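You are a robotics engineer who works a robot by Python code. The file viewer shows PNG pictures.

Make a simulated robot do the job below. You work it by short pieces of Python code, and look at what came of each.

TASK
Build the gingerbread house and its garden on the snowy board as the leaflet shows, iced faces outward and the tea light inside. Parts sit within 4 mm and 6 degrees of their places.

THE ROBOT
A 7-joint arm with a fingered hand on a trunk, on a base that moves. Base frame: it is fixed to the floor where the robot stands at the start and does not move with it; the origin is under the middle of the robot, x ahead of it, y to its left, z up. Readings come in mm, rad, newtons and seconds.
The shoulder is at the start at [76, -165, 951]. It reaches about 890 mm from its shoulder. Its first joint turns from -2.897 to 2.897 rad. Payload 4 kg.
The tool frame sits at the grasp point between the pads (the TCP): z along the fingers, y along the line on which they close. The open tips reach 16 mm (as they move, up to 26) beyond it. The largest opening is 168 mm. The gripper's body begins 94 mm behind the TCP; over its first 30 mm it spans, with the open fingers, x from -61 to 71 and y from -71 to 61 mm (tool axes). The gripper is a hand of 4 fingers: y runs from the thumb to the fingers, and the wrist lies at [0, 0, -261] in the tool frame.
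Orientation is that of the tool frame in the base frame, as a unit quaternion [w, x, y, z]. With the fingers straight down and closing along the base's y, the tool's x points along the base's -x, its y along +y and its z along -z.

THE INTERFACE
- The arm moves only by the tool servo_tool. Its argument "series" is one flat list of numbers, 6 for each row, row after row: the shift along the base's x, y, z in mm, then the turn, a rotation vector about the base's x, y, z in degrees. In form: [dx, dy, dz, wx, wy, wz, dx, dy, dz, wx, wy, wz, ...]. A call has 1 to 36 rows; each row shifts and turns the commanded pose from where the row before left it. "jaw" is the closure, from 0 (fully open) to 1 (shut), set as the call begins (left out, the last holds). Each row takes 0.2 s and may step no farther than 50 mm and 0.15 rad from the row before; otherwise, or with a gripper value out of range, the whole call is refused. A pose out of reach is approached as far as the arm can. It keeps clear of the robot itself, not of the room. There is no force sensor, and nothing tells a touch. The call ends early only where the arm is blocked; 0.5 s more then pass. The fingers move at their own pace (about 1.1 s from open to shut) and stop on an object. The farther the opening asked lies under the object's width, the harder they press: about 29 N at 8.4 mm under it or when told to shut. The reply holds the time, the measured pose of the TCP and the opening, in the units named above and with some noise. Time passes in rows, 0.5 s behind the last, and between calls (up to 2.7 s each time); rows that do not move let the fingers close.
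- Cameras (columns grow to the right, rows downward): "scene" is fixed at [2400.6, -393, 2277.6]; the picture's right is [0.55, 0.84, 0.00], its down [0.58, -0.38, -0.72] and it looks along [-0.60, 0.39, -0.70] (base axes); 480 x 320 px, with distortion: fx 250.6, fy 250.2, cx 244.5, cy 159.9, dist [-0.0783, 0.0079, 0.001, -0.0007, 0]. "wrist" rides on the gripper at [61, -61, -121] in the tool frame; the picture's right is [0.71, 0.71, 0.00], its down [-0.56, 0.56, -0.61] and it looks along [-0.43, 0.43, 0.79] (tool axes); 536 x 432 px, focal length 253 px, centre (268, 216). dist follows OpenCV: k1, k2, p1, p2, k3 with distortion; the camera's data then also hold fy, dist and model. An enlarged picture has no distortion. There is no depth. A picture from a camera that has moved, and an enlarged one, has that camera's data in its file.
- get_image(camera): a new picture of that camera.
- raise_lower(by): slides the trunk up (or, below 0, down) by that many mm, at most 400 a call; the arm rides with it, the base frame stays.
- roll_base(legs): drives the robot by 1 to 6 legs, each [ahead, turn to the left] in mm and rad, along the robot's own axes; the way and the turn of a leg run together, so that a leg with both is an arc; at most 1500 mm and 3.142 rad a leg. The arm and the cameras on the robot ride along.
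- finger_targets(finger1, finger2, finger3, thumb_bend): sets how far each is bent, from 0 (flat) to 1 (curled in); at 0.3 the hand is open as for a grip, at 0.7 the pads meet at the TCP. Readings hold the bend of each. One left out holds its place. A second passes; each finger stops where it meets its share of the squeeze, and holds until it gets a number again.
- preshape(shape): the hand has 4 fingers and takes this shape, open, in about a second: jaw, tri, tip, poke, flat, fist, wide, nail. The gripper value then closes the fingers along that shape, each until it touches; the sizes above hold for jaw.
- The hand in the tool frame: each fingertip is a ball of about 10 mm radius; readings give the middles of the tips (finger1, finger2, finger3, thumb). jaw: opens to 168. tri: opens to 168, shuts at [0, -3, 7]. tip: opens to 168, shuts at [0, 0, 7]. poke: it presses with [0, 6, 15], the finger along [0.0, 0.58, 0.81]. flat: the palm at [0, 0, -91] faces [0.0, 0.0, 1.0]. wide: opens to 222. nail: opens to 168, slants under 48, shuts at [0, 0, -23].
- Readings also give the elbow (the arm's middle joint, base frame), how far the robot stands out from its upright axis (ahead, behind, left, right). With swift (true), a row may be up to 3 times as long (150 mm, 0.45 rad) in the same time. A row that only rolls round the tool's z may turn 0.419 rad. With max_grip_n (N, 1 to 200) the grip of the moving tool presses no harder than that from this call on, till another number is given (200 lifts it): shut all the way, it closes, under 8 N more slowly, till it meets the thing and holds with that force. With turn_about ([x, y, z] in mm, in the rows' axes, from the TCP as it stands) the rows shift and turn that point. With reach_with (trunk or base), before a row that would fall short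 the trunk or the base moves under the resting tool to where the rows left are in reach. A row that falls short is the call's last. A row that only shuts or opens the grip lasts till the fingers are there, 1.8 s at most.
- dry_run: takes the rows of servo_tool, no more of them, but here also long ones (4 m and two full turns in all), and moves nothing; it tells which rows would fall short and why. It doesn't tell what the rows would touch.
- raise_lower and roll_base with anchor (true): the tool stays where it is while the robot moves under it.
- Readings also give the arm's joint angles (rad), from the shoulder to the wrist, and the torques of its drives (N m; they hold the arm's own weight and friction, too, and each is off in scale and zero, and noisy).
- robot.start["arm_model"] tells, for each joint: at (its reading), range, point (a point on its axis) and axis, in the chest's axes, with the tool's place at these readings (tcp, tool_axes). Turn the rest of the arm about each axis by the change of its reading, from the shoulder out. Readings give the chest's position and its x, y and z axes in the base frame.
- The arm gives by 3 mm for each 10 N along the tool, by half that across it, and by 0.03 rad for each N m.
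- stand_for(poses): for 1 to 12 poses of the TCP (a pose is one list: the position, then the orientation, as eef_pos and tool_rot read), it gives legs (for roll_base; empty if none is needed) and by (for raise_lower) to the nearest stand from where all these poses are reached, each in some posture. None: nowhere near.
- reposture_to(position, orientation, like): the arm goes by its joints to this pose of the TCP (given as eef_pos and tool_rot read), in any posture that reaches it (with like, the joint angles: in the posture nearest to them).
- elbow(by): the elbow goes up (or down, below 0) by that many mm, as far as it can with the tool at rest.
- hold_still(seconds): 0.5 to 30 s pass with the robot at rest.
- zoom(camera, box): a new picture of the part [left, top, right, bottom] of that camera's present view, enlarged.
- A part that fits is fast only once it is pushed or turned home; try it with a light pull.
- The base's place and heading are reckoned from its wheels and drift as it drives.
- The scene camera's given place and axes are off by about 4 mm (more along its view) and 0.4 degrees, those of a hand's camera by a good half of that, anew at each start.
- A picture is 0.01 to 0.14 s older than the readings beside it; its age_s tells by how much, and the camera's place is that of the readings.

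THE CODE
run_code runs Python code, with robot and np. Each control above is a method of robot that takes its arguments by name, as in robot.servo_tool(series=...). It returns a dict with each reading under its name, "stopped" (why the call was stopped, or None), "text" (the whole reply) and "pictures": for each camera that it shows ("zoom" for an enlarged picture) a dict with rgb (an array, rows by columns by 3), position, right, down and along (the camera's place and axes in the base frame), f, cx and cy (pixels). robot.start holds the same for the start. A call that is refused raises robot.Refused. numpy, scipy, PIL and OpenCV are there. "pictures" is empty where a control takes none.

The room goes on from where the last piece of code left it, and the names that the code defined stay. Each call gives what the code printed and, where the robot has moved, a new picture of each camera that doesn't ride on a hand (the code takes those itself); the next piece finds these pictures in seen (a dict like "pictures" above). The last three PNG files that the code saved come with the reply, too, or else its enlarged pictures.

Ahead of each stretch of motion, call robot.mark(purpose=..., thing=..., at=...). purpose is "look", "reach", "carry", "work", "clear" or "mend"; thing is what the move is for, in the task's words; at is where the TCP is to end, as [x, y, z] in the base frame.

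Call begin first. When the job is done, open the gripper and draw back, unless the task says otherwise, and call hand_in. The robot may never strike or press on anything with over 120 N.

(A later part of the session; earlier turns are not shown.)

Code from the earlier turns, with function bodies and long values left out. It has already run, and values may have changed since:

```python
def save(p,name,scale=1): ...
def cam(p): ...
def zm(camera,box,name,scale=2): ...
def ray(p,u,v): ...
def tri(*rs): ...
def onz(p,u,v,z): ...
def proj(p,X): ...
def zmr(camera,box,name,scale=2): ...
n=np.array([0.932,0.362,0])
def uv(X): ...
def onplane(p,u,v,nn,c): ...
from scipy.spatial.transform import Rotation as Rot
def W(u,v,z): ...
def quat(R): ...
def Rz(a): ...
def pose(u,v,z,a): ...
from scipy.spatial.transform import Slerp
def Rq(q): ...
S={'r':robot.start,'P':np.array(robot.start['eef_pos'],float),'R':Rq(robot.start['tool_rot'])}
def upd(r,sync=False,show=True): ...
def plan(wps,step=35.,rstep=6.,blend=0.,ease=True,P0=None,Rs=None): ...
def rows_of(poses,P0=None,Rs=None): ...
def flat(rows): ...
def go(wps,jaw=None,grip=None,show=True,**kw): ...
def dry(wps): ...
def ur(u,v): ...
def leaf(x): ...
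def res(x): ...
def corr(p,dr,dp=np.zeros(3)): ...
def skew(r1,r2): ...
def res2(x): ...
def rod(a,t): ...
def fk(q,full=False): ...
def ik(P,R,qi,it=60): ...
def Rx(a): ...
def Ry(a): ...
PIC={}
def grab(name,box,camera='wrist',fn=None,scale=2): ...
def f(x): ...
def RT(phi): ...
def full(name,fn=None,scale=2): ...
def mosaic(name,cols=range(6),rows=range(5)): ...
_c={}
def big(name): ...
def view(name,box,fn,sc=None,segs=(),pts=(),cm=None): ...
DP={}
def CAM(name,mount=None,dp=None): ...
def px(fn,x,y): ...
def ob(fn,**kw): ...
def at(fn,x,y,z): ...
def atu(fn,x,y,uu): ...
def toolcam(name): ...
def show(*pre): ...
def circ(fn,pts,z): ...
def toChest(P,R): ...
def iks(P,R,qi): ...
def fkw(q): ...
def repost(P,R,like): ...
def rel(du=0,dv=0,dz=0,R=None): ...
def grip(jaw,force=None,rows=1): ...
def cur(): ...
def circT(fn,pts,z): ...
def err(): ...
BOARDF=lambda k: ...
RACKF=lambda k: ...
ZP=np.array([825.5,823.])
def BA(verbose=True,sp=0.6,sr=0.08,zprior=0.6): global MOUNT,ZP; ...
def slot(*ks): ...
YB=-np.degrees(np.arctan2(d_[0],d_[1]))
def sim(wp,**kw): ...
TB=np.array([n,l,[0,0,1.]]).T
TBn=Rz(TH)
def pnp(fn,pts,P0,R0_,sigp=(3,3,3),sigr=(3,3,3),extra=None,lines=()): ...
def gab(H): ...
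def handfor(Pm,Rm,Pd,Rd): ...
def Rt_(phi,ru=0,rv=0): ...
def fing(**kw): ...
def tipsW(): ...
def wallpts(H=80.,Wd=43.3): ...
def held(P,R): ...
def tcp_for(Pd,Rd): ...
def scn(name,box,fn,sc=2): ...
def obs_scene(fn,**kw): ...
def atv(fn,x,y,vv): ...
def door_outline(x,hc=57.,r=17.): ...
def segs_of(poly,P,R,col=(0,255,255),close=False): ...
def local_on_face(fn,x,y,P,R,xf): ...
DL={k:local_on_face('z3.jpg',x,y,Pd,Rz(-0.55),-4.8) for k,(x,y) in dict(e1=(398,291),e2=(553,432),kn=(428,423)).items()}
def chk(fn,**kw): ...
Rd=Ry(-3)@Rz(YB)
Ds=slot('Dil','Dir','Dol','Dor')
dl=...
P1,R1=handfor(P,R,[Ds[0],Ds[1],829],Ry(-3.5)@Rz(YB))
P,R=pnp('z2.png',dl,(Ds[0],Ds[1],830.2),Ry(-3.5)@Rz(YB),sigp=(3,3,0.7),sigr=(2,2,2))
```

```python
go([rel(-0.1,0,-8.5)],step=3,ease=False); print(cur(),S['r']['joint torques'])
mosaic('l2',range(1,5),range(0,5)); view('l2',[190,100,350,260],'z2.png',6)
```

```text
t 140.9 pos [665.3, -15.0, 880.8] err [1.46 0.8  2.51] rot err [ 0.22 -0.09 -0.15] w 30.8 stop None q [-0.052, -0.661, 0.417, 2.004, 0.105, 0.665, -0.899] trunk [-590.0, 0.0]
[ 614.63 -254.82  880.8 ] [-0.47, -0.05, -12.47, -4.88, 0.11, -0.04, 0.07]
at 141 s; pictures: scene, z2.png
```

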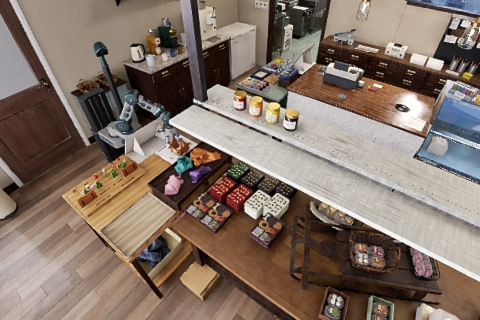

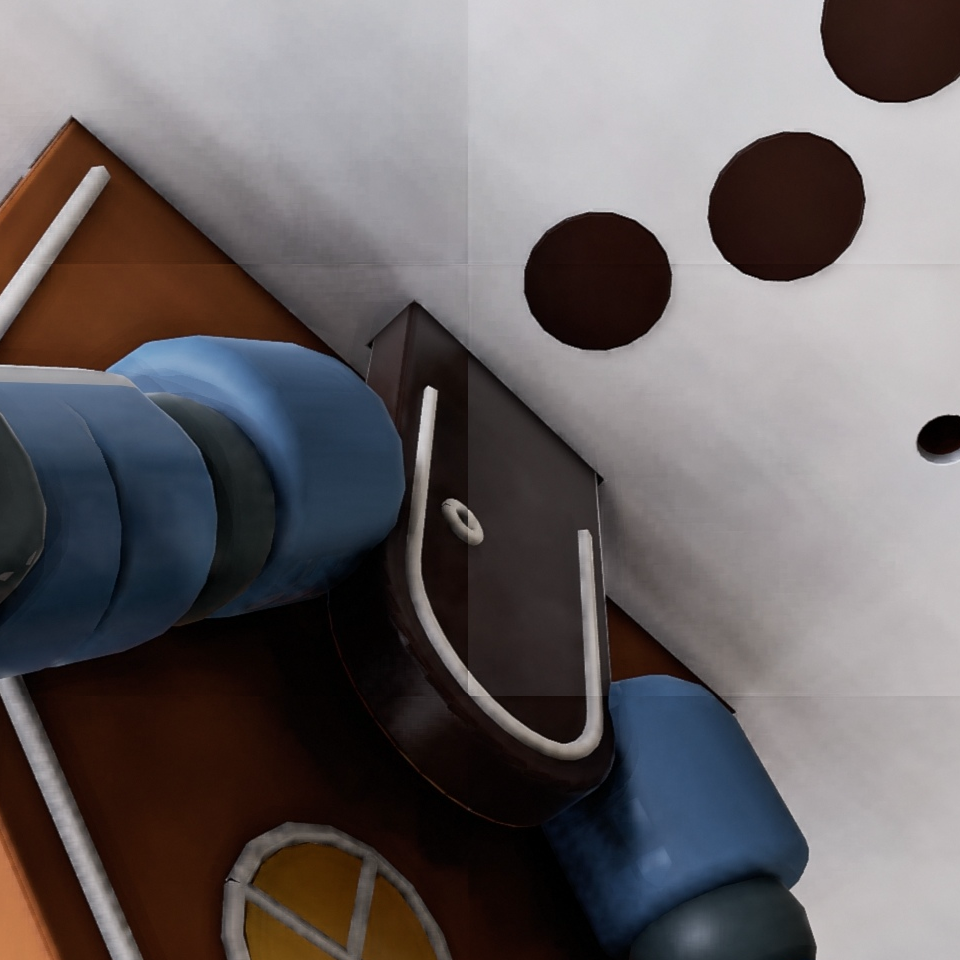

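```python
go([rel(0.9,0.2,-10.5)],step=3.5,ease=False); print(cur(),S['r']['joint torques']); print(tipsW())
robot.mark(purpose='clear',thing='door',at=[float(x) for x in W(610,-255,995)])
fing(finger2=0.57,thumb_bend=0.57); print(tipsW())
mosaic('l3',range(1,5),range(0,5)); view('l3',[190,100,350,260],'z2.png',6)
```

```text
t 142.2 pos [666.3, -15.3, 870.7] err [ 1.69 -0.01  2.91] rot err [ 0.31  0.05 -0.03] w 30.8 stop None q [-0.052, -0.66, 0.445, 2.007, 0.101, 0.634, -0.897] trunk [-590.0, 0.0]
[ 615.45 -255.46  870.7 ] [0.24, -0.01, -12.09, -4.17, 0.21, 0.08, 0.1]
[[ 519.09 -254.61  856.35]
 [ 616.27 -230.72  863.85]
 [ 711.82 -256.43  875.31]
 [ 616.05 -277.4   864.96]]
t 143.2 pos [666.3, -15.0, 870.4] err [1.69 0.29 2.61] rot err [ 0.22 -0.09 -0.15] w 90.0 stop None q [-0.052, -0.66, 0.447, 2.005, 0.103, 0.634, -0.895] trunk [-590.0, 0.0]
   tips [[97.3, -0.1, 5.3], [-0.3, 37.8, 5.8], [-96.4, 0.2, 4.4], [-0.5, -38.7, 6.0]] [0.27, 0.57, 0.28, 0.56]
[[ 519.22 -254.17  855.89]
 [ 616.99 -217.56  863.7 ]
 [ 711.92 -256.34  875.17]
 [ 616.03 -294.02  865.45]]
at 143 s; pictures: scene, z2.png
```

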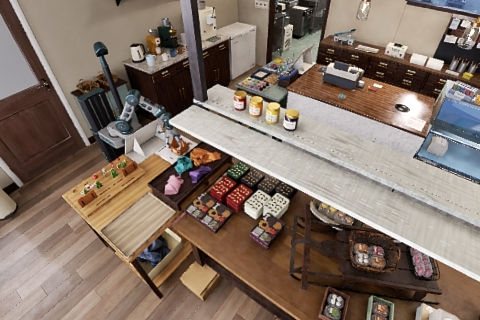

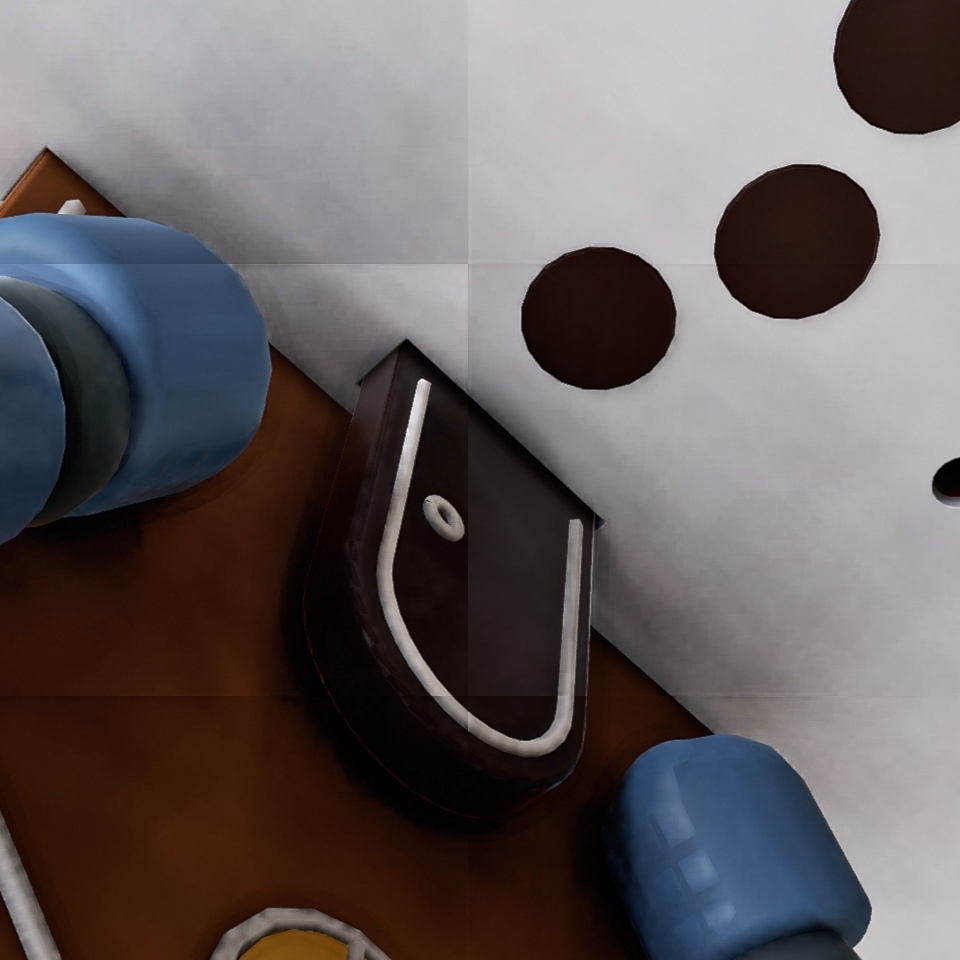

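```python
ob('z2.png',FGor=(47,146),Dor=(406,337),Dir=(355,386),Dol=(607,523),st1=(599,318),st2=(797,241)); BA(0)
P,R=pnp('z2.png',[(DL['e1'],(424,382)),(DL['e2'],(576,521)),(DL['kn'],(444,518))],(Ds[0],Ds[1],810.5),Rz(YB),sigp=(0.4,0.5,3),sigr=(3,3,1))
view('d0',[190,40,370,200],'z3.jpg',6)
print('rib top',[at('z3.jpg',x,y,883) for x,y in [(307,105),(352,122),(381,91),(352,55)]],'roof end',at('z3.jpg',134,206,902),at('z3.jpg',180,255,902))
HC=np.array([681.3,-253.0,0])
def roofpose(side,up=0.,nrm=0.,du=0.,tilt=45.):
    """side +1 left, -1 right; pose of the roof's own frame (table frame)"""
    R=Rz(YB)@Rx(side*tilt)@Rz(-90*side); R45=Rz(YB)@Rx(side*45)@Rz(-90*side)
    piv=HC+Rz(YB)@[du,side*67.6,886.9]+R45@[-nrm,0,up]
    return piv-R@[4,0,0],R
def armclear(q):
    p,R,pts=fkw(q); Q=np.array([uv(x) for x in pts]); best=1e9
    for a,b in [(Q[2],Q[3]),(Q[3],Q[4]),(Q[4],Q[5]),(Q[5],uv(p-R[:,2]*100))]:
        for t in np.linspace(0,1,12):
            X=a+(b-a)*t; c=np.array([462,np.clip(X[1],-568,-145),1068]); best=min(best,np.linalg.norm(X-c))
    return best
def sim(wp,q=None,every=4,**kw):
    q=np.array(S['r']['joint angles'] if q is None else q)
    for i,(p,R) in enumerate(plan(wp,**kw)):
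        q,e=iks(p,R,q)
        if i%every==0 or e>0.5: print(i,uv(p),q,round(e,1),'leaflet',round(armclear(q)))
    print('end',uv(p),q,round(e,1),round(armclear(q))); return q
Rr=Rt_(-90.3); Pg=W(538.8,-671.3,899)
wp=[(S['P']-3*n+[0,0,10],S['R'],8),(S['P']-6*n+[0,0,125],S['R'],30),(W(620,-450,1000),Rt_(-30)),(W(580,-640,985),Rt_(-80)),(Pg+[0,0,45],Rr),(Pg,Rr,15)]
dry(wp); qg=sim(wp,step=45,rstep=8.3)
```

```text
mount [ 0.87 -1.25 -3.57  0.2   0.04 -0.15] sd [0.31 0.43 0.6  0.04 0.06 0.07] z board, rack [825.34 820.56] rms px 0.129
  outlier ('s1', 'FGor') [-0.92  0.04]
  outlier ('s1', 'FGol') [-0.77 -0.65]
pose [ 619.15 -253.08  808.61] rot [0.03 0.07 0.45] res [ 0.07 -0.2   0.17  0.11 -0.08  0.08]
rib top [array([ 544.23, -719.09,  883.  ]), array([ 549.59, -716.4 ,  883.  ]), array([ 549.94, -711.27,  883.  ]), array([ 544.72, -711.03,  883.  ])] roof end [ 536.08 -739.4   902.  ] [ 543.4  -739.69  902.  ]
every row is in reach
fingertips at the last pose, as now bent (base frame): [[711.0, -339.0, 896.0], [782.0, -417.0, 895.0], [781.0, -521.0, 896.0], [710.0, -444.0, 895.0]]
0 [ 613.1  -254.84  870.38] [-0.05 -0.66  0.44  2.01  0.1   0.64 -0.89] 0.0 leaflet 133
4 [ 608.67 -254.84  962.53] [-0.06 -0.67  0.23  1.94  0.14  0.92 -0.93] 0.0 leaflet 136
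8 [ 615.82 -384.81  997.59] [ 0.14 -0.56  0.05  2.03  0.05  1.04 -0.83] 0.0 leaflet 149
12 [ 603.5  -527.27  993.89] [ 0.35 -0.39 -0.03  2.13 -0.    1.03 -0.64] 0.0 leaflet 144
16 [ 568.76 -646.18  973.69] [ 0.51 -0.21 -0.04  2.22 -0.    0.96 -0.42] 0.0 leaflet 132
20 [ 538.62 -671.08  904.07] [ 0.6  -0.23  0.08  2.39 -0.    0.68 -0.35] 0.0 leaflet 129
end [ 538.62 -671.08  899.  ] [ 0.6  -0.23  0.09  2.39 -0.    0.66 -0.35] 0.0 129
at 143 s; pictures: scene
```

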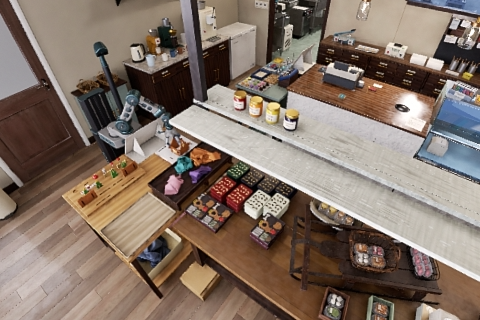

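```python
go(wp[:2],step=30)
robot.mark(purpose='reach',thing='left roof plate',at=[float(x) for x in Pg])
go(wp[2:],step=45,rstep=8.3,blend=0.3,jaw=0.81); print(cur()); print(tipsW())
mosaic('m0',range(0,6),range(0,4)); view('m0',[0,0,536,432],'z1.png',2); view('m0',[150,60,420,300],'z2.png',4)
```

```text
t 145.0 pos [658.4, -17.6, 992.6] err [-0.61 -0.14 -0.19] rot err [0.06 0.12 0.07] w 90.0 stop None q [-0.075, -0.653, 0.176, 1.892, 0.157, 1.021, -0.955] trunk [-590.0, 0.0]
t 148.9 pos [746.7, -431.1, 900.9] err [ 1.53 -0.49  1.9 ] rot err [ 0.    0.   -0.31] w 32.8 stop None q [0.578, -0.202, 0.079, 2.391, 0.0, 0.67, -0.354] trunk [-590.0, 0.0]
[ 539.87 -672.09  900.9 ]
[[ 540.99 -547.62  913.7 ]
 [ 565.36 -672.46  894.7 ]
 [ 538.93 -797.47  913.8 ]
 [ 513.57 -671.71  893.5 ]]
at 149 s; pictures: scene, z1.png, z2.png
```

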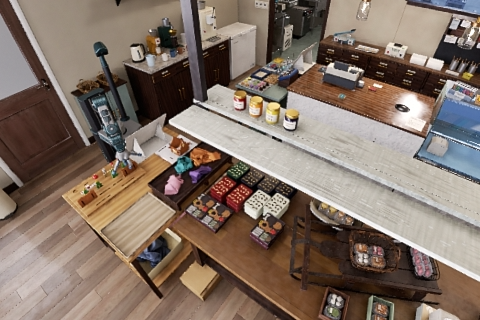

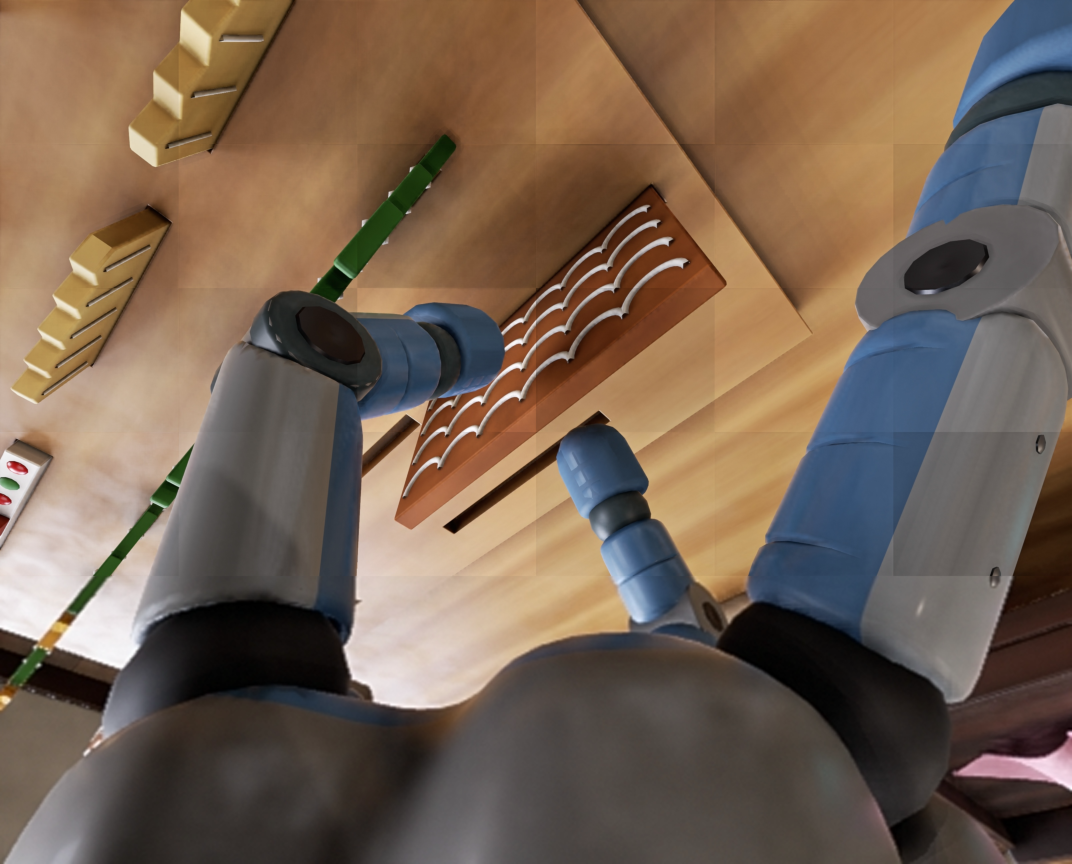

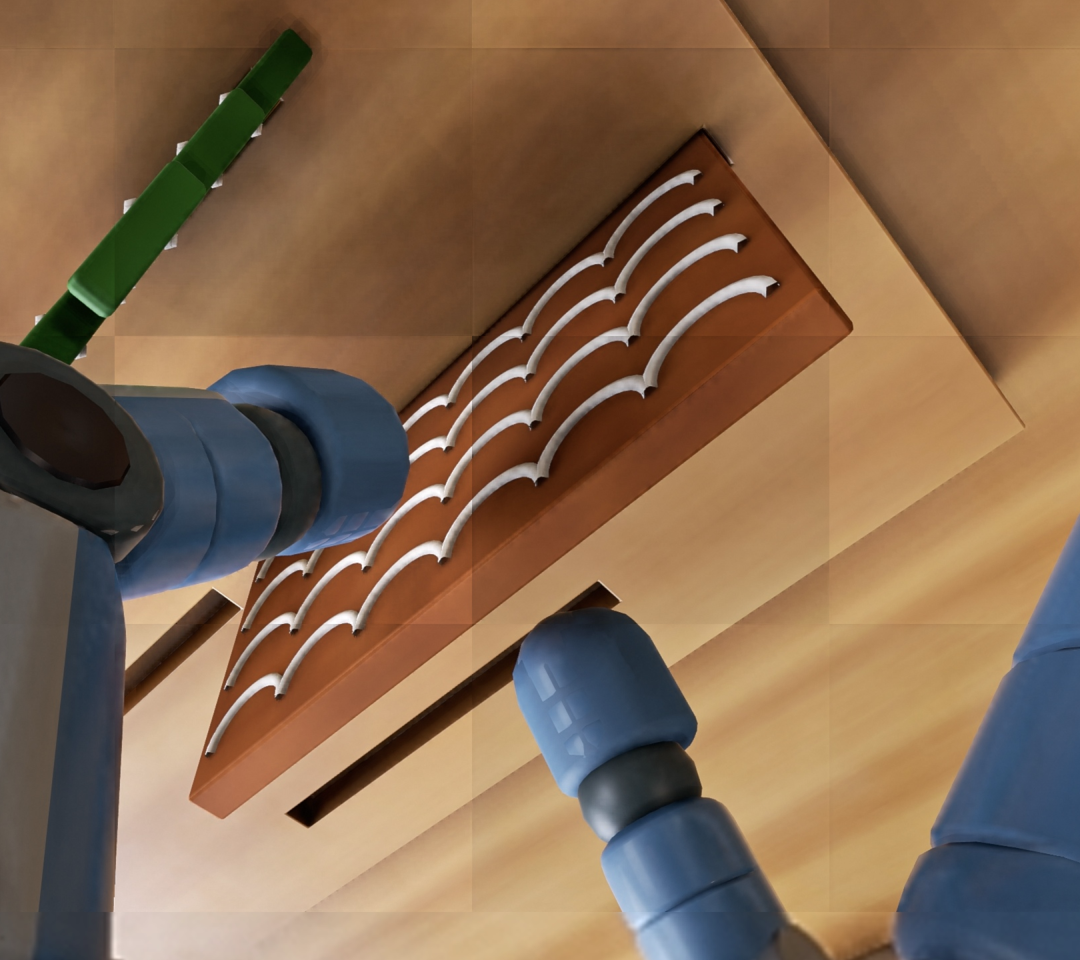

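```python
chk('z2.png',Kw2fl=(215,588),Kw2bl=(242,609),Kg2fl=(599,580),Kg2fr=(285,813),Kg2br=(309,828))
for z in (901,902,903): print(z,[at('z2.png',x,y,z) for x,y in [(819,288),(855,328),(189,798),(223,820)]])
def roofpts(H=93.5,L=64.7): return dict(tf1=(-4,L,H),tb1=(4,L,H),tf2=(-4,-L,H),tb2=(4,-L,H),b1=(-4,L,0),b2=(-4,-L,0),bb1=(4,L,0),bb2=(4,-L,0))
r_=roofpts()
P,R=pnp('z2.png',[(r_['tf1'],(819,288)),(r_['tb1'],(855,328)),(r_['tf2'],(189,798)),(r_['tb2'],(223,820)),((-4,64.7,12),(703,133))],(539,-671.3,808.5),Rz(-0.3),sigp=(2,2,0.7))
print('top',P+R@[0,0,93.5])
```

```text
m0 Kw2fl [0.36 2.3  0.  ]
m0 Kw2bl [-0.45  1.74  0.  ]
m0 Kg2fl [0.14 1.96 0.  ]
m0 Kg2fr [-0.81  1.72  0.  ]
m0 Kg2br [-0.44  1.6   0.  ]
901 [array([ 538.16, -607.92,  901.  ]), array([ 545.69, -607.59,  901.  ]), array([ 536.19, -738.42,  901.  ]), array([ 543.97, -738.93,  901.  ])]
902 [array([ 537.67, -607.91,  902.  ]), array([ 545.14, -607.59,  902.  ]), array([ 535.71, -737.35,  902.  ]), array([ 543.44, -737.86,  902.  ])]
903 [array([ 537.18, -607.9 ,  903.  ]), array([ 544.59, -607.58,  903.  ]), array([ 535.24, -736.29,  903.  ]), array([ 542.9 , -736.79,  903.  ])]
pose [ 540.98 -672.44  809.06] rot [ 0.14 -0.35 -0.45] res [ 0.03 -0.63 -0.03  0.81 -0.27 -0.03  0.39 -0.05 -0.07  0.  ]
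top [ 540.41 -672.66  902.56]
at 149 s; pictures: none, as the robot has not moved
```

```python
grip(1.0,22)
held(P,R); S['hp'][1]=(S['r']['fingertips'][1][1]+S['r']['fingertips'][3][1])/2+0.5; S['hR']=np.array([[0,1.,0],[1,0,0],[0,0,-1]]); print(S['hp'])
Ph,Rh=tcp_for(*roofpose(1,up=5,nrm=16)); print(uv(Ph))
Rm=Slerp([0,1],Rot.from_matrix([S['R'],Rh]))
wp=[(S['P']+[0,0,22],S['R'],10),(W(575,-668,950),S['R'],25),(W(655,-600,1005),Rm(0.25).as_matrix()),(W(681,-440,1035),Rm(0.8).as_matrix()),(W(681,-330,1040),Rh),(Ph*[1,1,0]+[0,0,1030],Rh,30),(Ph,Rh,20)]
dry(wp); sim(wp,step=45,rstep=8,blend=0.5,every=2)
def roofcorners(p,R): return np.array([uv(p+R@(S['hp']+S['hR']@np.array(r_[k]))) for k in('bb1','bb2')])
for p,R in plan(wp,step=45,rstep=8,blend=0.5)[8::2]: print(roofcorners(p,R).ravel())
```

```text
t 150.9 pos [746.9, -431.0, 900.4] err [ 1.73 -0.39  1.4 ] rot err [ 0.    0.   -0.31] w 5.6 stop None q [0.578, -0.202, 0.08, 2.391, 0.0, 0.668, -0.354] trunk [-590.0, 0.0]
   tips [[112.8, -0.8, -3.3], [0.0, 10.4, 5.7], [-111.9, -0.3, -2.8], [-0.2, -9.1, 5.0]] [0.15, 0.69, 0.15, 0.69]
in tool [-0.14  0.71 91.34]
[-0.14  1.15 91.34]
[ 681.37 -238.5   969.98]
would fall short: row 4 (row 4: joint 5 at its end (1 is at the shoulder); short by 79.0 mm and 0.454 rad; another posture of the arm reaches the last pose; with reach_with the robot looks for a place from which the rows are in reach)
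fingertips at the last pose, as now bent (base frame): [[828.0, 62.0, 974.0], [724.0, 21.0, 960.0], [618.0, -17.0, 974.0], [719.0, 34.0, 975.0]]
0 [ 538.62 -671.08  901.68] [ 0.58 -0.2   0.08  2.4  -0.    0.67 -0.36] 0.0 leaflet 129
2 [ 541.77 -670.79  919.26] [ 0.59 -0.22  0.04  2.37 -0.    0.74 -0.35] 0.0 leaflet 130
4 [ 572.87 -663.95  947.85] [ 0.54 -0.21  0.06  2.21 -0.01  0.88 -0.29] 0.0 leaflet 148
6 [ 621.22 -628.33  981.92] [ 0.44 -0.11  0.2   1.91 -0.16  1.13  0.05] 0.0 leaflet 162
8 [ 656.28 -584.11 1007.3 ] [ 0.3   0.1   0.37  1.63 -0.64  1.31  0.68] 0.0 leaflet 151
10 [ 664.82 -538.05 1016.58] [ 0.28  0.16  0.55  1.41 -1.27  1.3   1.5 ] 0.0 leaflet 142
12 [ 672.31 -491.91 1025.24] [ 0.41 -0.07  0.63  1.31 -1.47  1.16  2.  ] 1.0 leaflet 141
14 [ 679.17 -442.29 1033.49] [ 0.43 -0.13  0.59  1.41 -1.4   1.    2.19] 0.0 leaflet 144
16 [ 680.78 -364.23 1038.32] [ 0.37 -0.18  0.47  1.66 -1.19  0.78  2.28] 0.0 leaflet 148
18 [ 681.01 -294.25 1036.1 ] [ 0.27 -0.23  0.42  1.76 -1.07  0.63  2.36] 0.0 leaflet 146
20 [ 681.32 -245.63 1024.26] [ 0.2  -0.26  0.43  1.77 -0.99  0.56  2.37] 0.0 leaflet 143
22 [ 681.37 -238.5   989.21] [ 0.19 -0.28  0.49  1.82 -0.92  0.49  2.28] 0.0 leaflet 140
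24 [ 681.37 -238.5   969.98] [ 0.19 -0.28  0.53  1.84 -0.9   0.45  2.23] 0.0 leaflet 138
end [ 681.37 -238.5   969.98] [ 0.19 -0.28  0.53  1.84 -0.9   0.45  2.23] 0.0 138
[ 677.7  -509.28  926.82  619.1  -623.24  909.02]
[ 696.58 -461.82  940.99  611.28 -556.77  919.86]
[ 714.83 -417.22  953.49  607.94 -487.33  933.55]
[ 732.05 -371.95  964.27  610.27 -413.23  949.95]
[ 742.74 -300.64  970.12  613.92 -311.64  965.27]
[ 746.2  -234.01  967.87  616.83 -232.63  967.87]
[ 746.52 -185.38  956.03  617.15 -184.01  956.03]
[ 746.56 -178.25  920.98  617.19 -176.88  920.98]
[ 746.56 -178.25  901.75  617.19 -176.88  901.75]
at 151 s; pictures: scene
```

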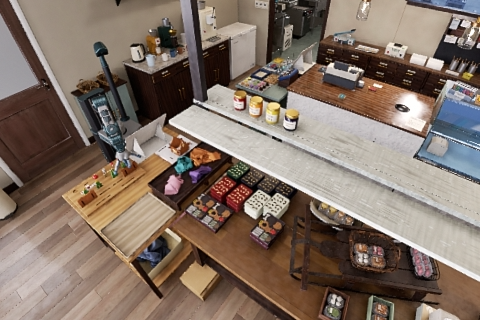

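```python
def drywp(wp,**kw):
    rows=rows_of(plan(wp,**kw)); print(len(rows),'rows'); r=robot.dry_run(series=flat(rows[:36])); print(r['text'].split('\n')[0]); return r
wp=[(S['P']+[0,0,22],S['R'],10),(W(575,-665,950),S['R'],25),(W(650,-570,1000),Rt_(-125,rv=-8)),(W(678,-420,1040),Rt_(-165,ru=15,rv=-12)),(W(681,-310,1045),Rt_(-180,ru=33,rv=-6)),(Ph*[1,1,0]+[0,0,1028],Rh,30),(Ph,Rh,20)]
drywp(wp,step=45,rstep=8,blend=0.5); sim(wp,step=45,rstep=8,blend=0.5,every=2)
for p,R in plan(wp,step=45,rstep=8,blend=0.5)[8::1]: print(roofcorners(p,R).ravel())
```

```text
25 rows
every row is in reach
0 [ 538.62 -671.08  901.66] [ 0.58 -0.2   0.08  2.4  -0.    0.67 -0.36] 0.0 leaflet 129
2 [ 541.67 -670.55  919.09] [ 0.6  -0.24  0.04  2.36 -0.    0.74 -0.34] 0.0 leaflet 130
4 [ 570.46 -662.06  946.09] [ 0.55 -0.23  0.04  2.24 -0.01  0.85 -0.28] 0.0 leaflet 143
6 [ 604.27 -627.46  969.65] [ 0.45 -0.19  0.02  2.17 -0.04  0.9   0.02] 0.0 leaflet 150
8 [ 636.8  -585.66  991.45] [ 0.33 -0.15 -0.    2.12 -0.04  0.91  0.37] 0.0 leaflet 155
10 [ 656.12 -535.86 1009.06] [ 0.24 -0.1   0.    2.06 -0.14  0.95  0.76] 0.0 leaflet 151
12 [ 666.44 -480.59 1023.8 ] [ 0.16 -0.05  0.    2.02 -0.31  0.96  1.17] 0.0 leaflet 149
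14 [ 675.92 -424.18 1037.39] [ 0.1  -0.01  0.01  1.99 -0.47  0.92  1.57] 0.0 leaflet 148
16 [ 679.42 -359.57 1042.74] [ 0.06  0.02  0.12  1.91 -0.72  0.87  1.97] 0.0 leaflet 147
18 [ 680.84 -295.67 1040.81] [ 0.02  0.03  0.25  1.85 -0.91  0.75  2.24] 0.0 leaflet 146
20 [ 681.3  -246.55 1024.32] [-0.01  0.03  0.39  1.82 -1.    0.61  2.3 ] 0.0 leaflet 143
22 [ 681.37 -238.5   989.06] [-0.01  0.03  0.47  1.87 -0.96  0.53  2.21] 0.0 leaflet 139
24 [ 681.37 -238.5   969.98] [-0.01  0.02  0.51  1.89 -0.93  0.49  2.16] 0.0 leaflet 137
end [ 681.37 -238.5   969.98] [-0.01  0.02  0.51  1.89 -0.93  0.49  2.16] 0.0 137
[ 682.95 -531.09  905.27  620.49 -644.1   897.16]
[ 703.05 -511.41  917.25  626.94 -615.28  904.71]
[ 716.36 -487.28  928.14  628.34 -580.35  909.96]
[ 726.76 -461.68  938.45  628.4  -542.33  914.8 ]
[ 736.9  -436.88  948.57  629.72 -503.64  920.39]
[ 746.67 -412.82  958.46  632.36 -464.47  926.76]
[ 753.88 -386.84  966.23  634.3  -423.63  933.27]
[ 756.28 -355.38  969.92  632.87 -379.52  939.48]
[ 755.11 -319.13  970.84  628.85 -333.02  946.25]
[ 753.67 -282.57  971.29  625.6  -287.68  953.64]
[ 751.71 -246.92  969.14  622.81 -247.06  958.09]
[ 749.18 -212.46  964.42  619.92 -211.29  959.  ]
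[ 747.3  -187.93  955.45  617.94 -186.57  953.91]
[ 746.57 -178.34  940.17  617.2  -176.96  940.16]
[ 746.56 -178.25  920.84  617.19 -176.88  920.84]
[ 746.56 -178.25  907.08  617.19 -176.88  907.08]
[ 746.56 -178.25  901.75  617.19 -176.88  901.75]
at 151 s; pictures: scene
```

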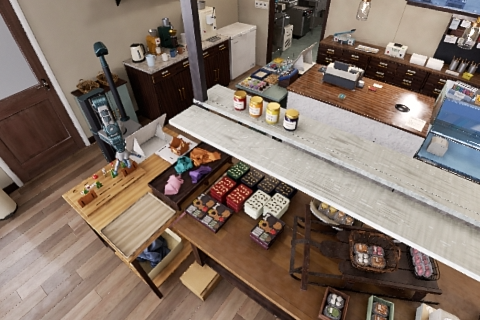

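```python
wp=[(S['P']+[0,0,22],S['R'],10),(W(575,-665,950),S['R'],25),(W(650,-570,1005),Rt_(-125,rv=-8)),(W(676,-420,1055),Rt_(-165,ru=16,rv=-12)),(W(681,-310,1062),Rt_(-180,ru=35,rv=-6)),(Ph*[1,1,0]+[0,0,1040],Rh,30),(Ph,Rh,20)]
r=drywp(wp,step=45,rstep=8,blend=0.5)
for p,R in plan(wp,step=45,rstep=8,blend=0.5)[15:22]: print(roofcorners(p,R).ravel())
if r['text'].startswith('every'):
    robot.mark(purpose='carry',thing='left roof plate',at=[float(x) for x in tcp_for(*roofpose(1))[0]])
    go(wp,step=45,rstep=8,blend=0.5); print(cur(),S['r']['fingertips'])
    mosaic('n0'); view('n0',[0,0,536,432],'z1.png',2); view('n0',[150,40,420,300],'z2.png',4)
```

```text
26 rows
every row is in reach
[ 754.48 -359.84  985.62  631.78 -385.91  953.92]
[ 754.18 -325.    987.62  628.52 -340.9   961.26]
[ 753.43 -289.37  989.23  625.72 -296.25  969.65]
[ 752.1  -254.85  987.53  623.37 -255.99  974.65]
[ 749.94 -221.78  981.66  620.76 -220.83  974.56]
[ 747.78 -194.05  972.5   618.43 -192.75  969.91]
[ 746.7  -180.05  958.42  617.33 -178.68  958.13]
t 156.4 pos [721.1, 23.8, 971.5] err [-0.51 -0.58  1.52] rot err [-0.06  0.02  0.09] w 5.8 stop None q [-0.047, 0.075, 0.503, 1.887, -0.942, 0.51, 2.152] trunk [-590.0, 0.0]
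[ 680.68 -238.86  971.5 ] [[96.4, 0.6, 5.2], [0.0, 10.4, 5.7], [-97.7, 0.1, 4.9], [-0.3, -8.9, 5.9]]
at 156 s; pictures: scene, z1.png, z2.png
```

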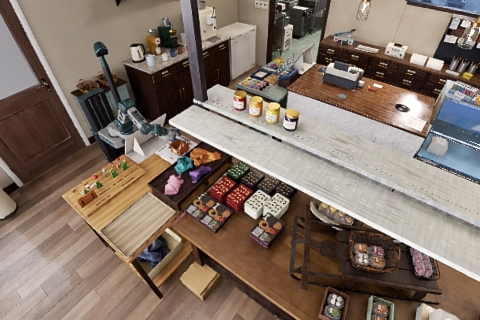

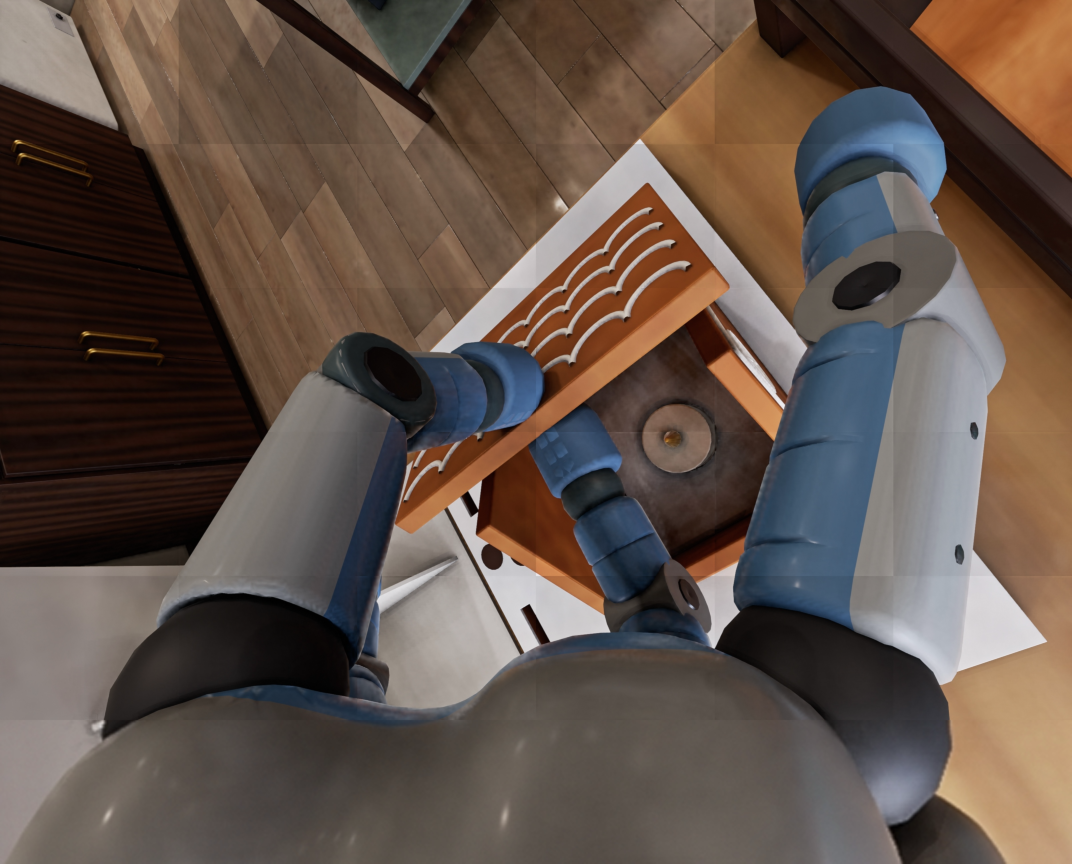

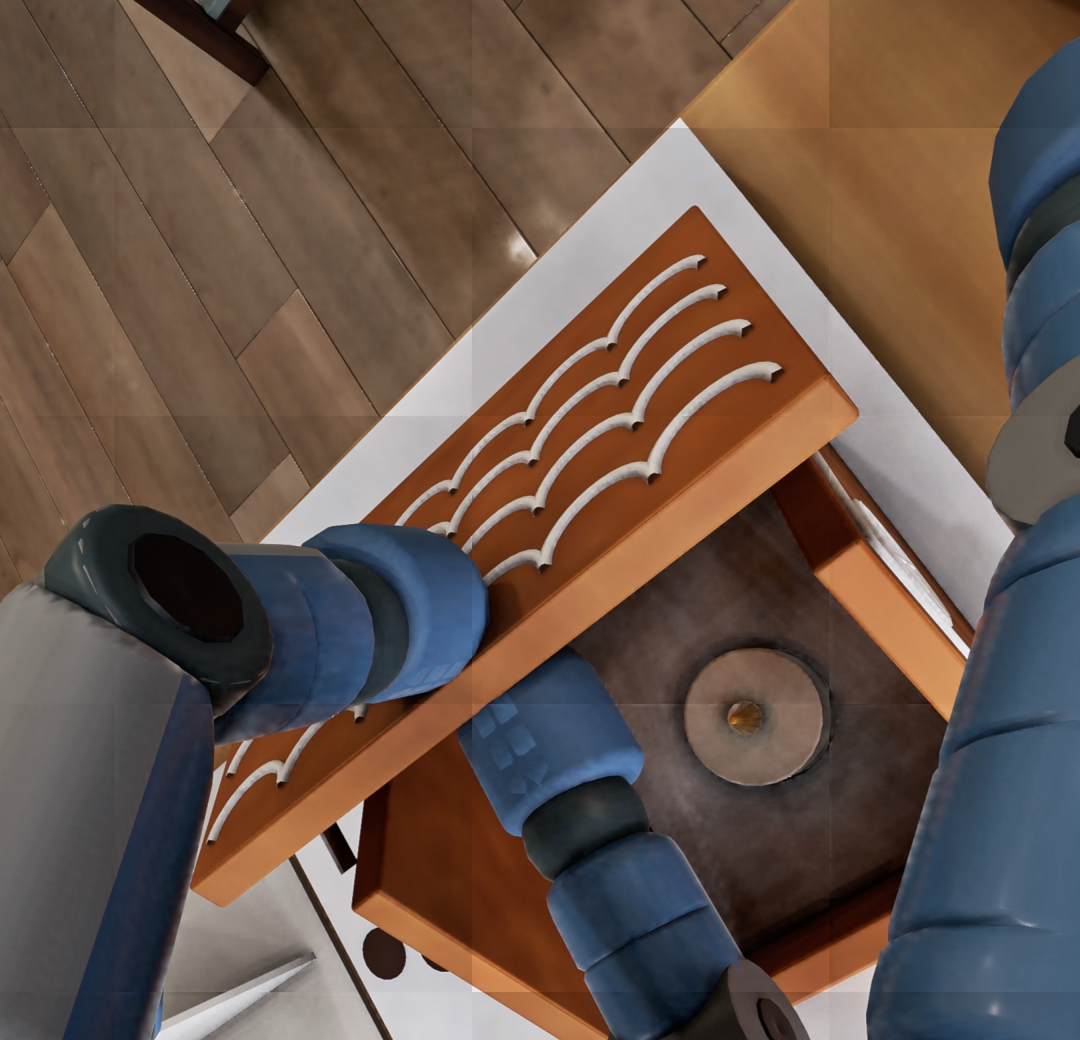

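```python
chk('z2.png',st4=(384,953),FLor=(341,874),FLir=(357,863)); chk('z1.png',FRol=(520.5,609),FRil=(531,604))
ob('z2.png',st4=(384,953),FLor=(341,874),FLir=(357,863)); ob('z1.png',FRol=(520.5,609),FRil=(531,604)); BA(0); print(DP['n0'])
print('back apex',at('z2.png',862,538,953.5),at('z2.png',814,571,953.5),'front apex',at('z2.png',379,891,953.5),at('z2.png',352,909,953.5))
Ph0,Rh0=roofpose(1,up=5,nrm=16); print(Ph0)
rl=[(r_['tf1'],(826,373)),(r_['tb1'],(861,413)),(r_['tf2'],(189,885)),(r_['tb2'],(222,908)),(r_['b1'],(695,204))]
P,R=pnp('z2.png',rl,Ph0+[0,0,1.5],Rh0,sigp=(2,2,2),lines=[(r_['b1'],r_['b2'],(378,522))]); held(P,R)
def roofrel(P,R,side):
    P0,R0r=roofpose(side); o={}
    for k,X in dict(bot1=(4,50,0),bot2=(4,-50,0),top1=(4,50,93.5),top2=(4,-50,93.5)).items():
        o[k]=R0r.T@(P+R@np.array(X)-P0-R0r@np.array(X))*[-1,1,1]
    print('offsets (normal out, along length, up-slope)',o)
roofrel(P,R,1)
```

```text
n0 st4 [ 0.33 -1.86  0.  ]
n0 FLor [ 0.28 -1.85  0.  ]
n0 FLir [-0.3  -2.09  0.  ]
n0 FRol [ 0.92 -1.98  0.  ]
n0 FRil [ 1.43 -2.7   0.  ]
mount [ 0.68 -1.67 -3.13  0.21  0.06 -0.16] sd [0.3  0.38 0.56 0.04 0.06 0.07] z board, rack [824.83 819.92] rms px 0.133
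  outlier ('s1', 'FGor') [-0.91  0.05]
  outlier ('s1', 'FGol') [-0.77 -0.65]
  outlier ('n0', 'FRil') [-0.76 -0.18]
[-0.47  0.68 -0.02  0.03  0.03 -0.09]
back apex [ 735.5  -253.72  953.5 ] [ 727.9  -253.48  953.5 ] front apex [ 635.68 -253.7   953.5 ] [ 628.44 -253.44  953.5 ]
[ 682.14 -174.8   904.58]
pose [ 681.85 -176.65  903.68] rot [-1.77 -0.4  -0.12] res [-0.43 -1.32  0.08  0.38 -0.11  0.22  0.86  0.13  1.84  0.6  -1.71]
in tool [ 0.43  3.83 92.  ]
offsets (normal out, along length, up-slope) {'bot1': array([14.25, -0.25,  6.13]), 'bot2': array([13.87, -0.25,  5.47]), 'top1': array([17.13, -0.88,  6.08]), 'top2': array([16.75, -0.88,  5.42])}
at 156 s; pictures: none, as the robot has not moved
```

```python
for H in (90,92,93.5,95,97):
    r2=roofpts(H,64.8)
    P_,R_=pnp('z2.png',[(r2['tf1'],(826,373)),(r2['tb1'],(861,413)),(r2['tf2'],(189,885)),(r2['tb2'],(222,908)),(r2['b1'],(695,204))],Ph0+Rh0@[0,0,93.5-H]+[0,-1,1],Rh0,sigp=(2,3,3),lines=[(r2['b1'],r2['b2'],(378,522))])
    print(H,'top',P_+R_@[4,0,H],'bottom',P_+R_@[4,0,0])
view('n0',[230,80,340,180],'z1.png',9)
```

```text
pose [ 681.89 -178.51  906.66] rot [-1.32 -0.53 -0.16] res [-0.42 -1.27  0.08  0.38 -0.11  0.26  0.87  0.09  2.17  0.64 -1.29]
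90 top [ 680.42 -243.56  968.97] bottom [ 681.87 -181.4   903.89]
pose [ 681.87 -177.48  904.83] rot [-1.63 -0.5  -0.15] res [-0.43 -1.3   0.08  0.38 -0.1   0.24  0.86  0.11  2.11  0.64 -1.36]
92 top [ 680.42 -243.56  968.96] bottom [ 681.86 -180.39  902.09]
pose [ 681.86 -176.71  903.47] rot [-1.85 -0.47 -0.14] res [-0.44 -1.31  0.08  0.38 -0.1   0.22  0.85  0.13  2.06  0.64 -1.42]
93.5 top [ 680.42 -243.56  968.95] bottom [ 681.84 -179.62  900.73]
pose [ 681.85 -175.93  902.11] rot [-2.07 -0.45 -0.14] res [-0.44 -1.33  0.09  0.38 -0.1   0.2   0.84  0.14  2.02  0.63 -1.47]
95 top [ 680.42 -243.56  968.94] bottom [ 681.83 -178.86  899.39]
pose [ 681.83 -174.9   900.3 ] rot [-2.35 -0.41 -0.13] res [-0.45 -1.36  0.09  0.38 -0.1   0.18  0.83  0.16  1.95  0.63 -1.55]
97 top [ 680.43 -243.56  968.92] bottom [ 681.81 -177.84  897.59]
at 156 s; pictures: z1.png
```

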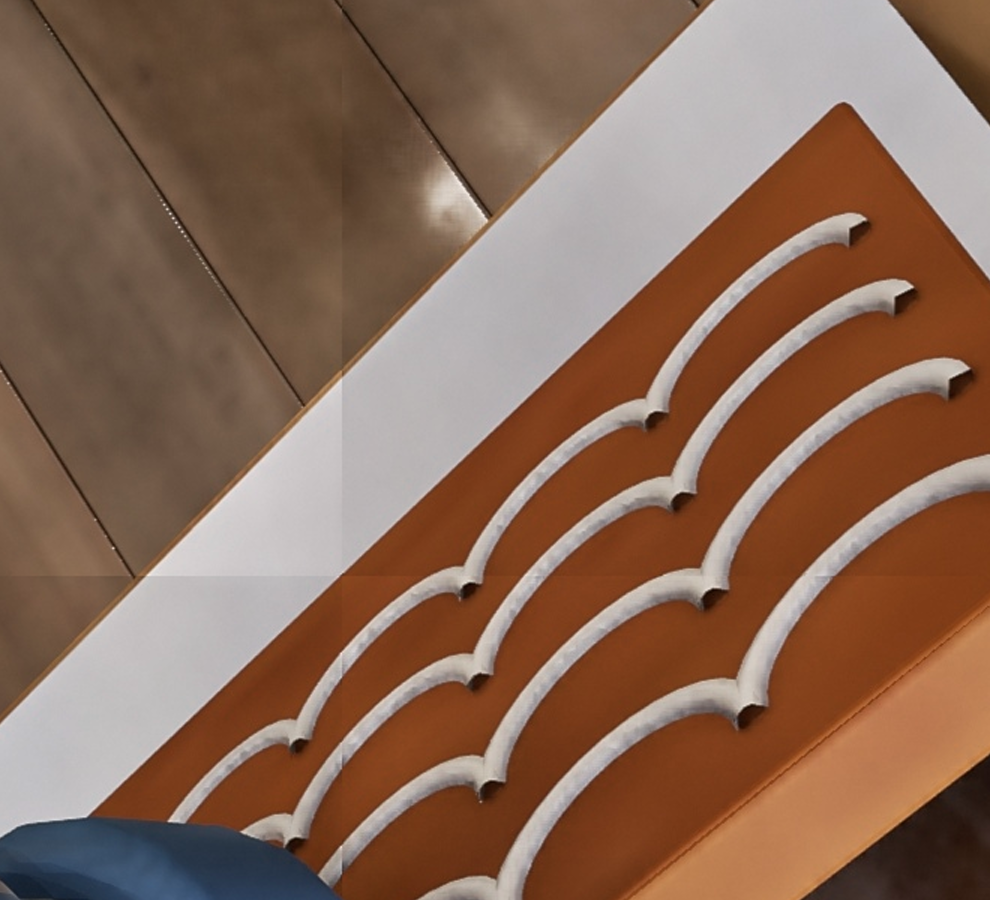

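```python
def house_scene(name,fn,segs=(),sc=2.25):
    p=dict(robot.zoom(camera='scene',box=[160,128,205,158])['pictures']['zoom']); p['scene']=True; PIC[name]=p; _c.pop(name,None); DP[name]=DP['s1']
    view(name,[0,0,480,320],fn,sc,segs=segs); return p
def roofsegs(P,R,H=93.5,L=64.8,col=(0,255,255)):
    return segs_of([(-4,L,0),(-4,L,H),(-4,-L,H),(-4,-L,0)],P,R,col,True)+segs_of([(4,L,0),(4,L,H),(4,-L,H),(4,-L,0)],P,R,(255,255,0),True)
house_scene('s4','z1.png',roofsegs(P,R))
```

```text
at 156 s; pictures: z1.png
```

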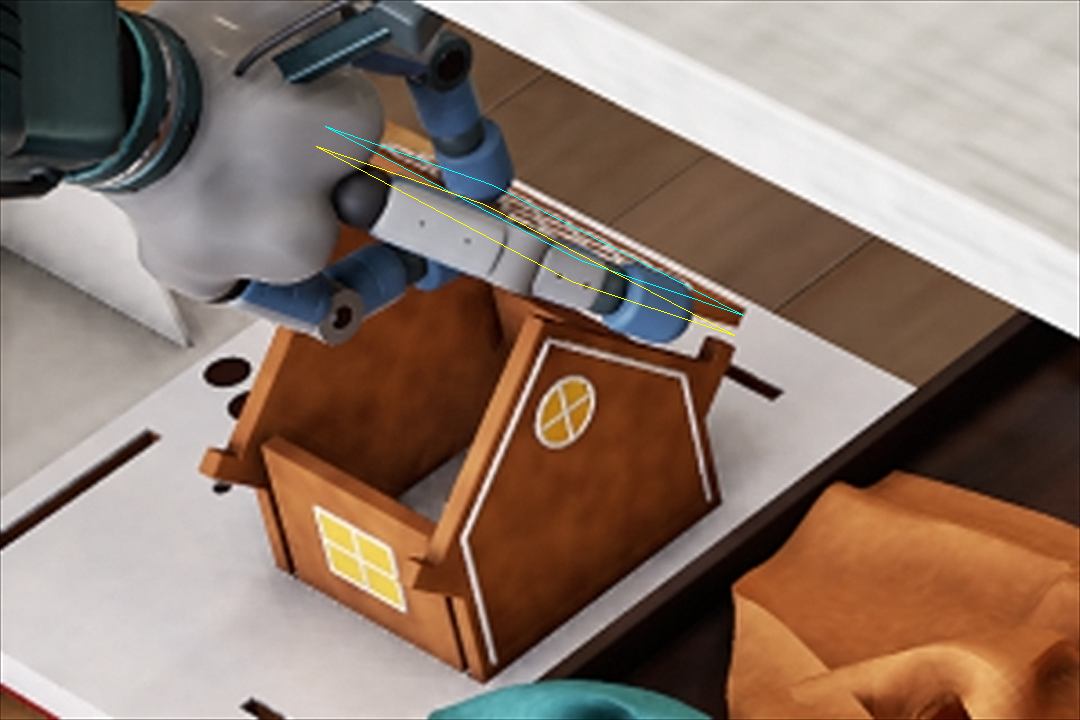

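```python
def gabsegs(uu,vv,col=(0,255,0)):
    poly=[(0,60,825.3),(0,60,866.4),(0,80.3,887.3),(0,73.8,893.6),(0,67.6,886.9),(0,0,954.3),(0,-67.6,886.9),(0,-73.8,893.6),(0,-80.3,887.3),(0,-60,866.4),(0,-60,825.3)]
    return segs_of(poly,np.array([uu,vv,0]),Rz(YB),col)
DP['s4']=DP['s1']
view('s4',[200,100,380,320],'z1.png',4.5,segs=roofsegs(P,R)+gabsegs(735.5,-253.5))
```

```text
at 156 s; pictures: z1.png
```

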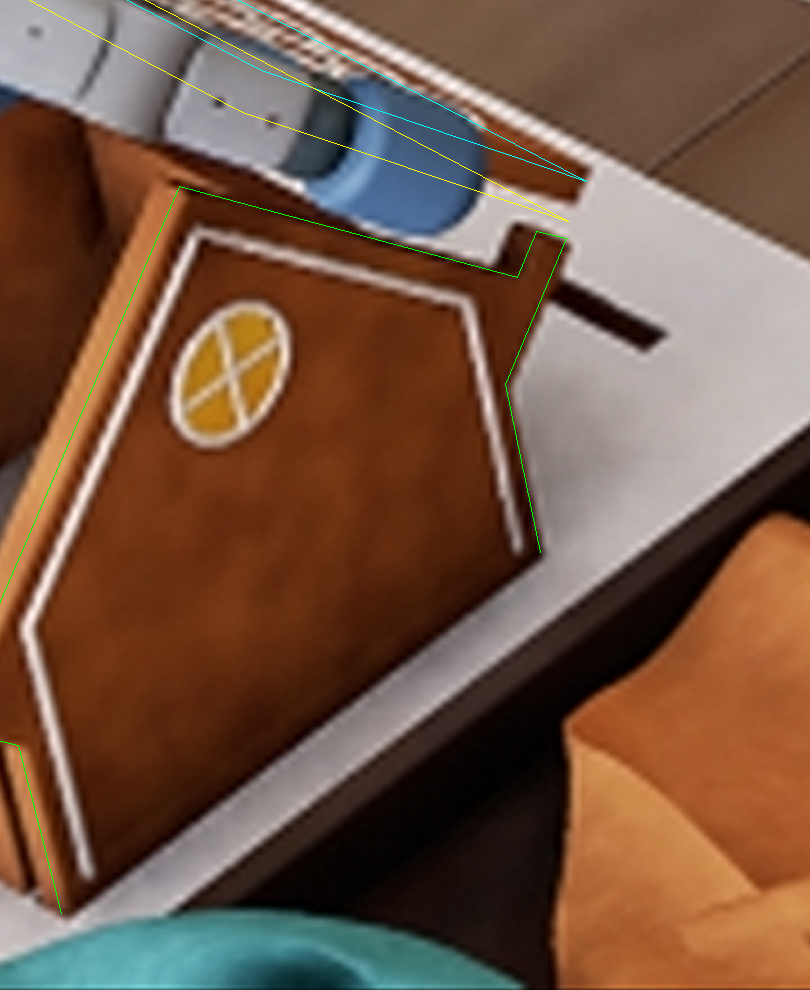

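```python
def rmove(side,nrm=0,up=0,du=0):
    R45=roofpose(side)[1]; return TB@(R45@[-nrm,0,up]+Rz(YB)@[du,0,0])
Pr,Rr_=roofpose(1,up=5.8,nrm=17,du=-0.5); held(Pr,Rr_)
go([(S['P']+rmove(1,-14.5,-2.3,0.5),S['R'])],step=5); print(cur(),S['r']['joint torques'])
def heldpose():
    Rt=Rq(S['r']['tool_rot']); return uv(np.array(S['r']['eef_pos'])+Rt@S['hp']),TBn.T@Rt@S['hR']
P,R=heldpose(); roofrel(P,R,1)
house_scene('s5','z3.jpg'); view('s5',[200,100,380,320],'z1.png',4.5,segs=roofsegs(P,R)+gabsegs(735.5,-253.5))
mosaic('n1',range(1,5),range(0,5)); view('n1',[150,40,420,300],'z2.png',4,segs=roofsegs(*roofpose(1)))
```

```text
in tool [ 0.19  0.89 91.87]
t 157.7 pos [726.4, 16.1, 959.1] err [ 1.28 -0.39  1.  ] rot err [-0.07  0.06 -0.01] w 5.8 stop None q [-0.035, 0.079, 0.531, 1.895, -0.93, 0.496, 2.11] trunk [-590.0, 0.0]
[ 682.83 -247.95  959.1 ] [-0.09, 0.1, -13.6, -4.41, -1.6, -0.73, -0.01]
offsets (normal out, along length, up-slope) {'bot1': array([1.78, 1.58, 3.44]), 'bot2': array([1.96, 1.58, 3.37]), 'top1': array([1.77, 1.51, 3.44]), 'top2': array([1.95, 1.51, 3.37])}
at 158 s; pictures: scene, z1.png, z2.png
```

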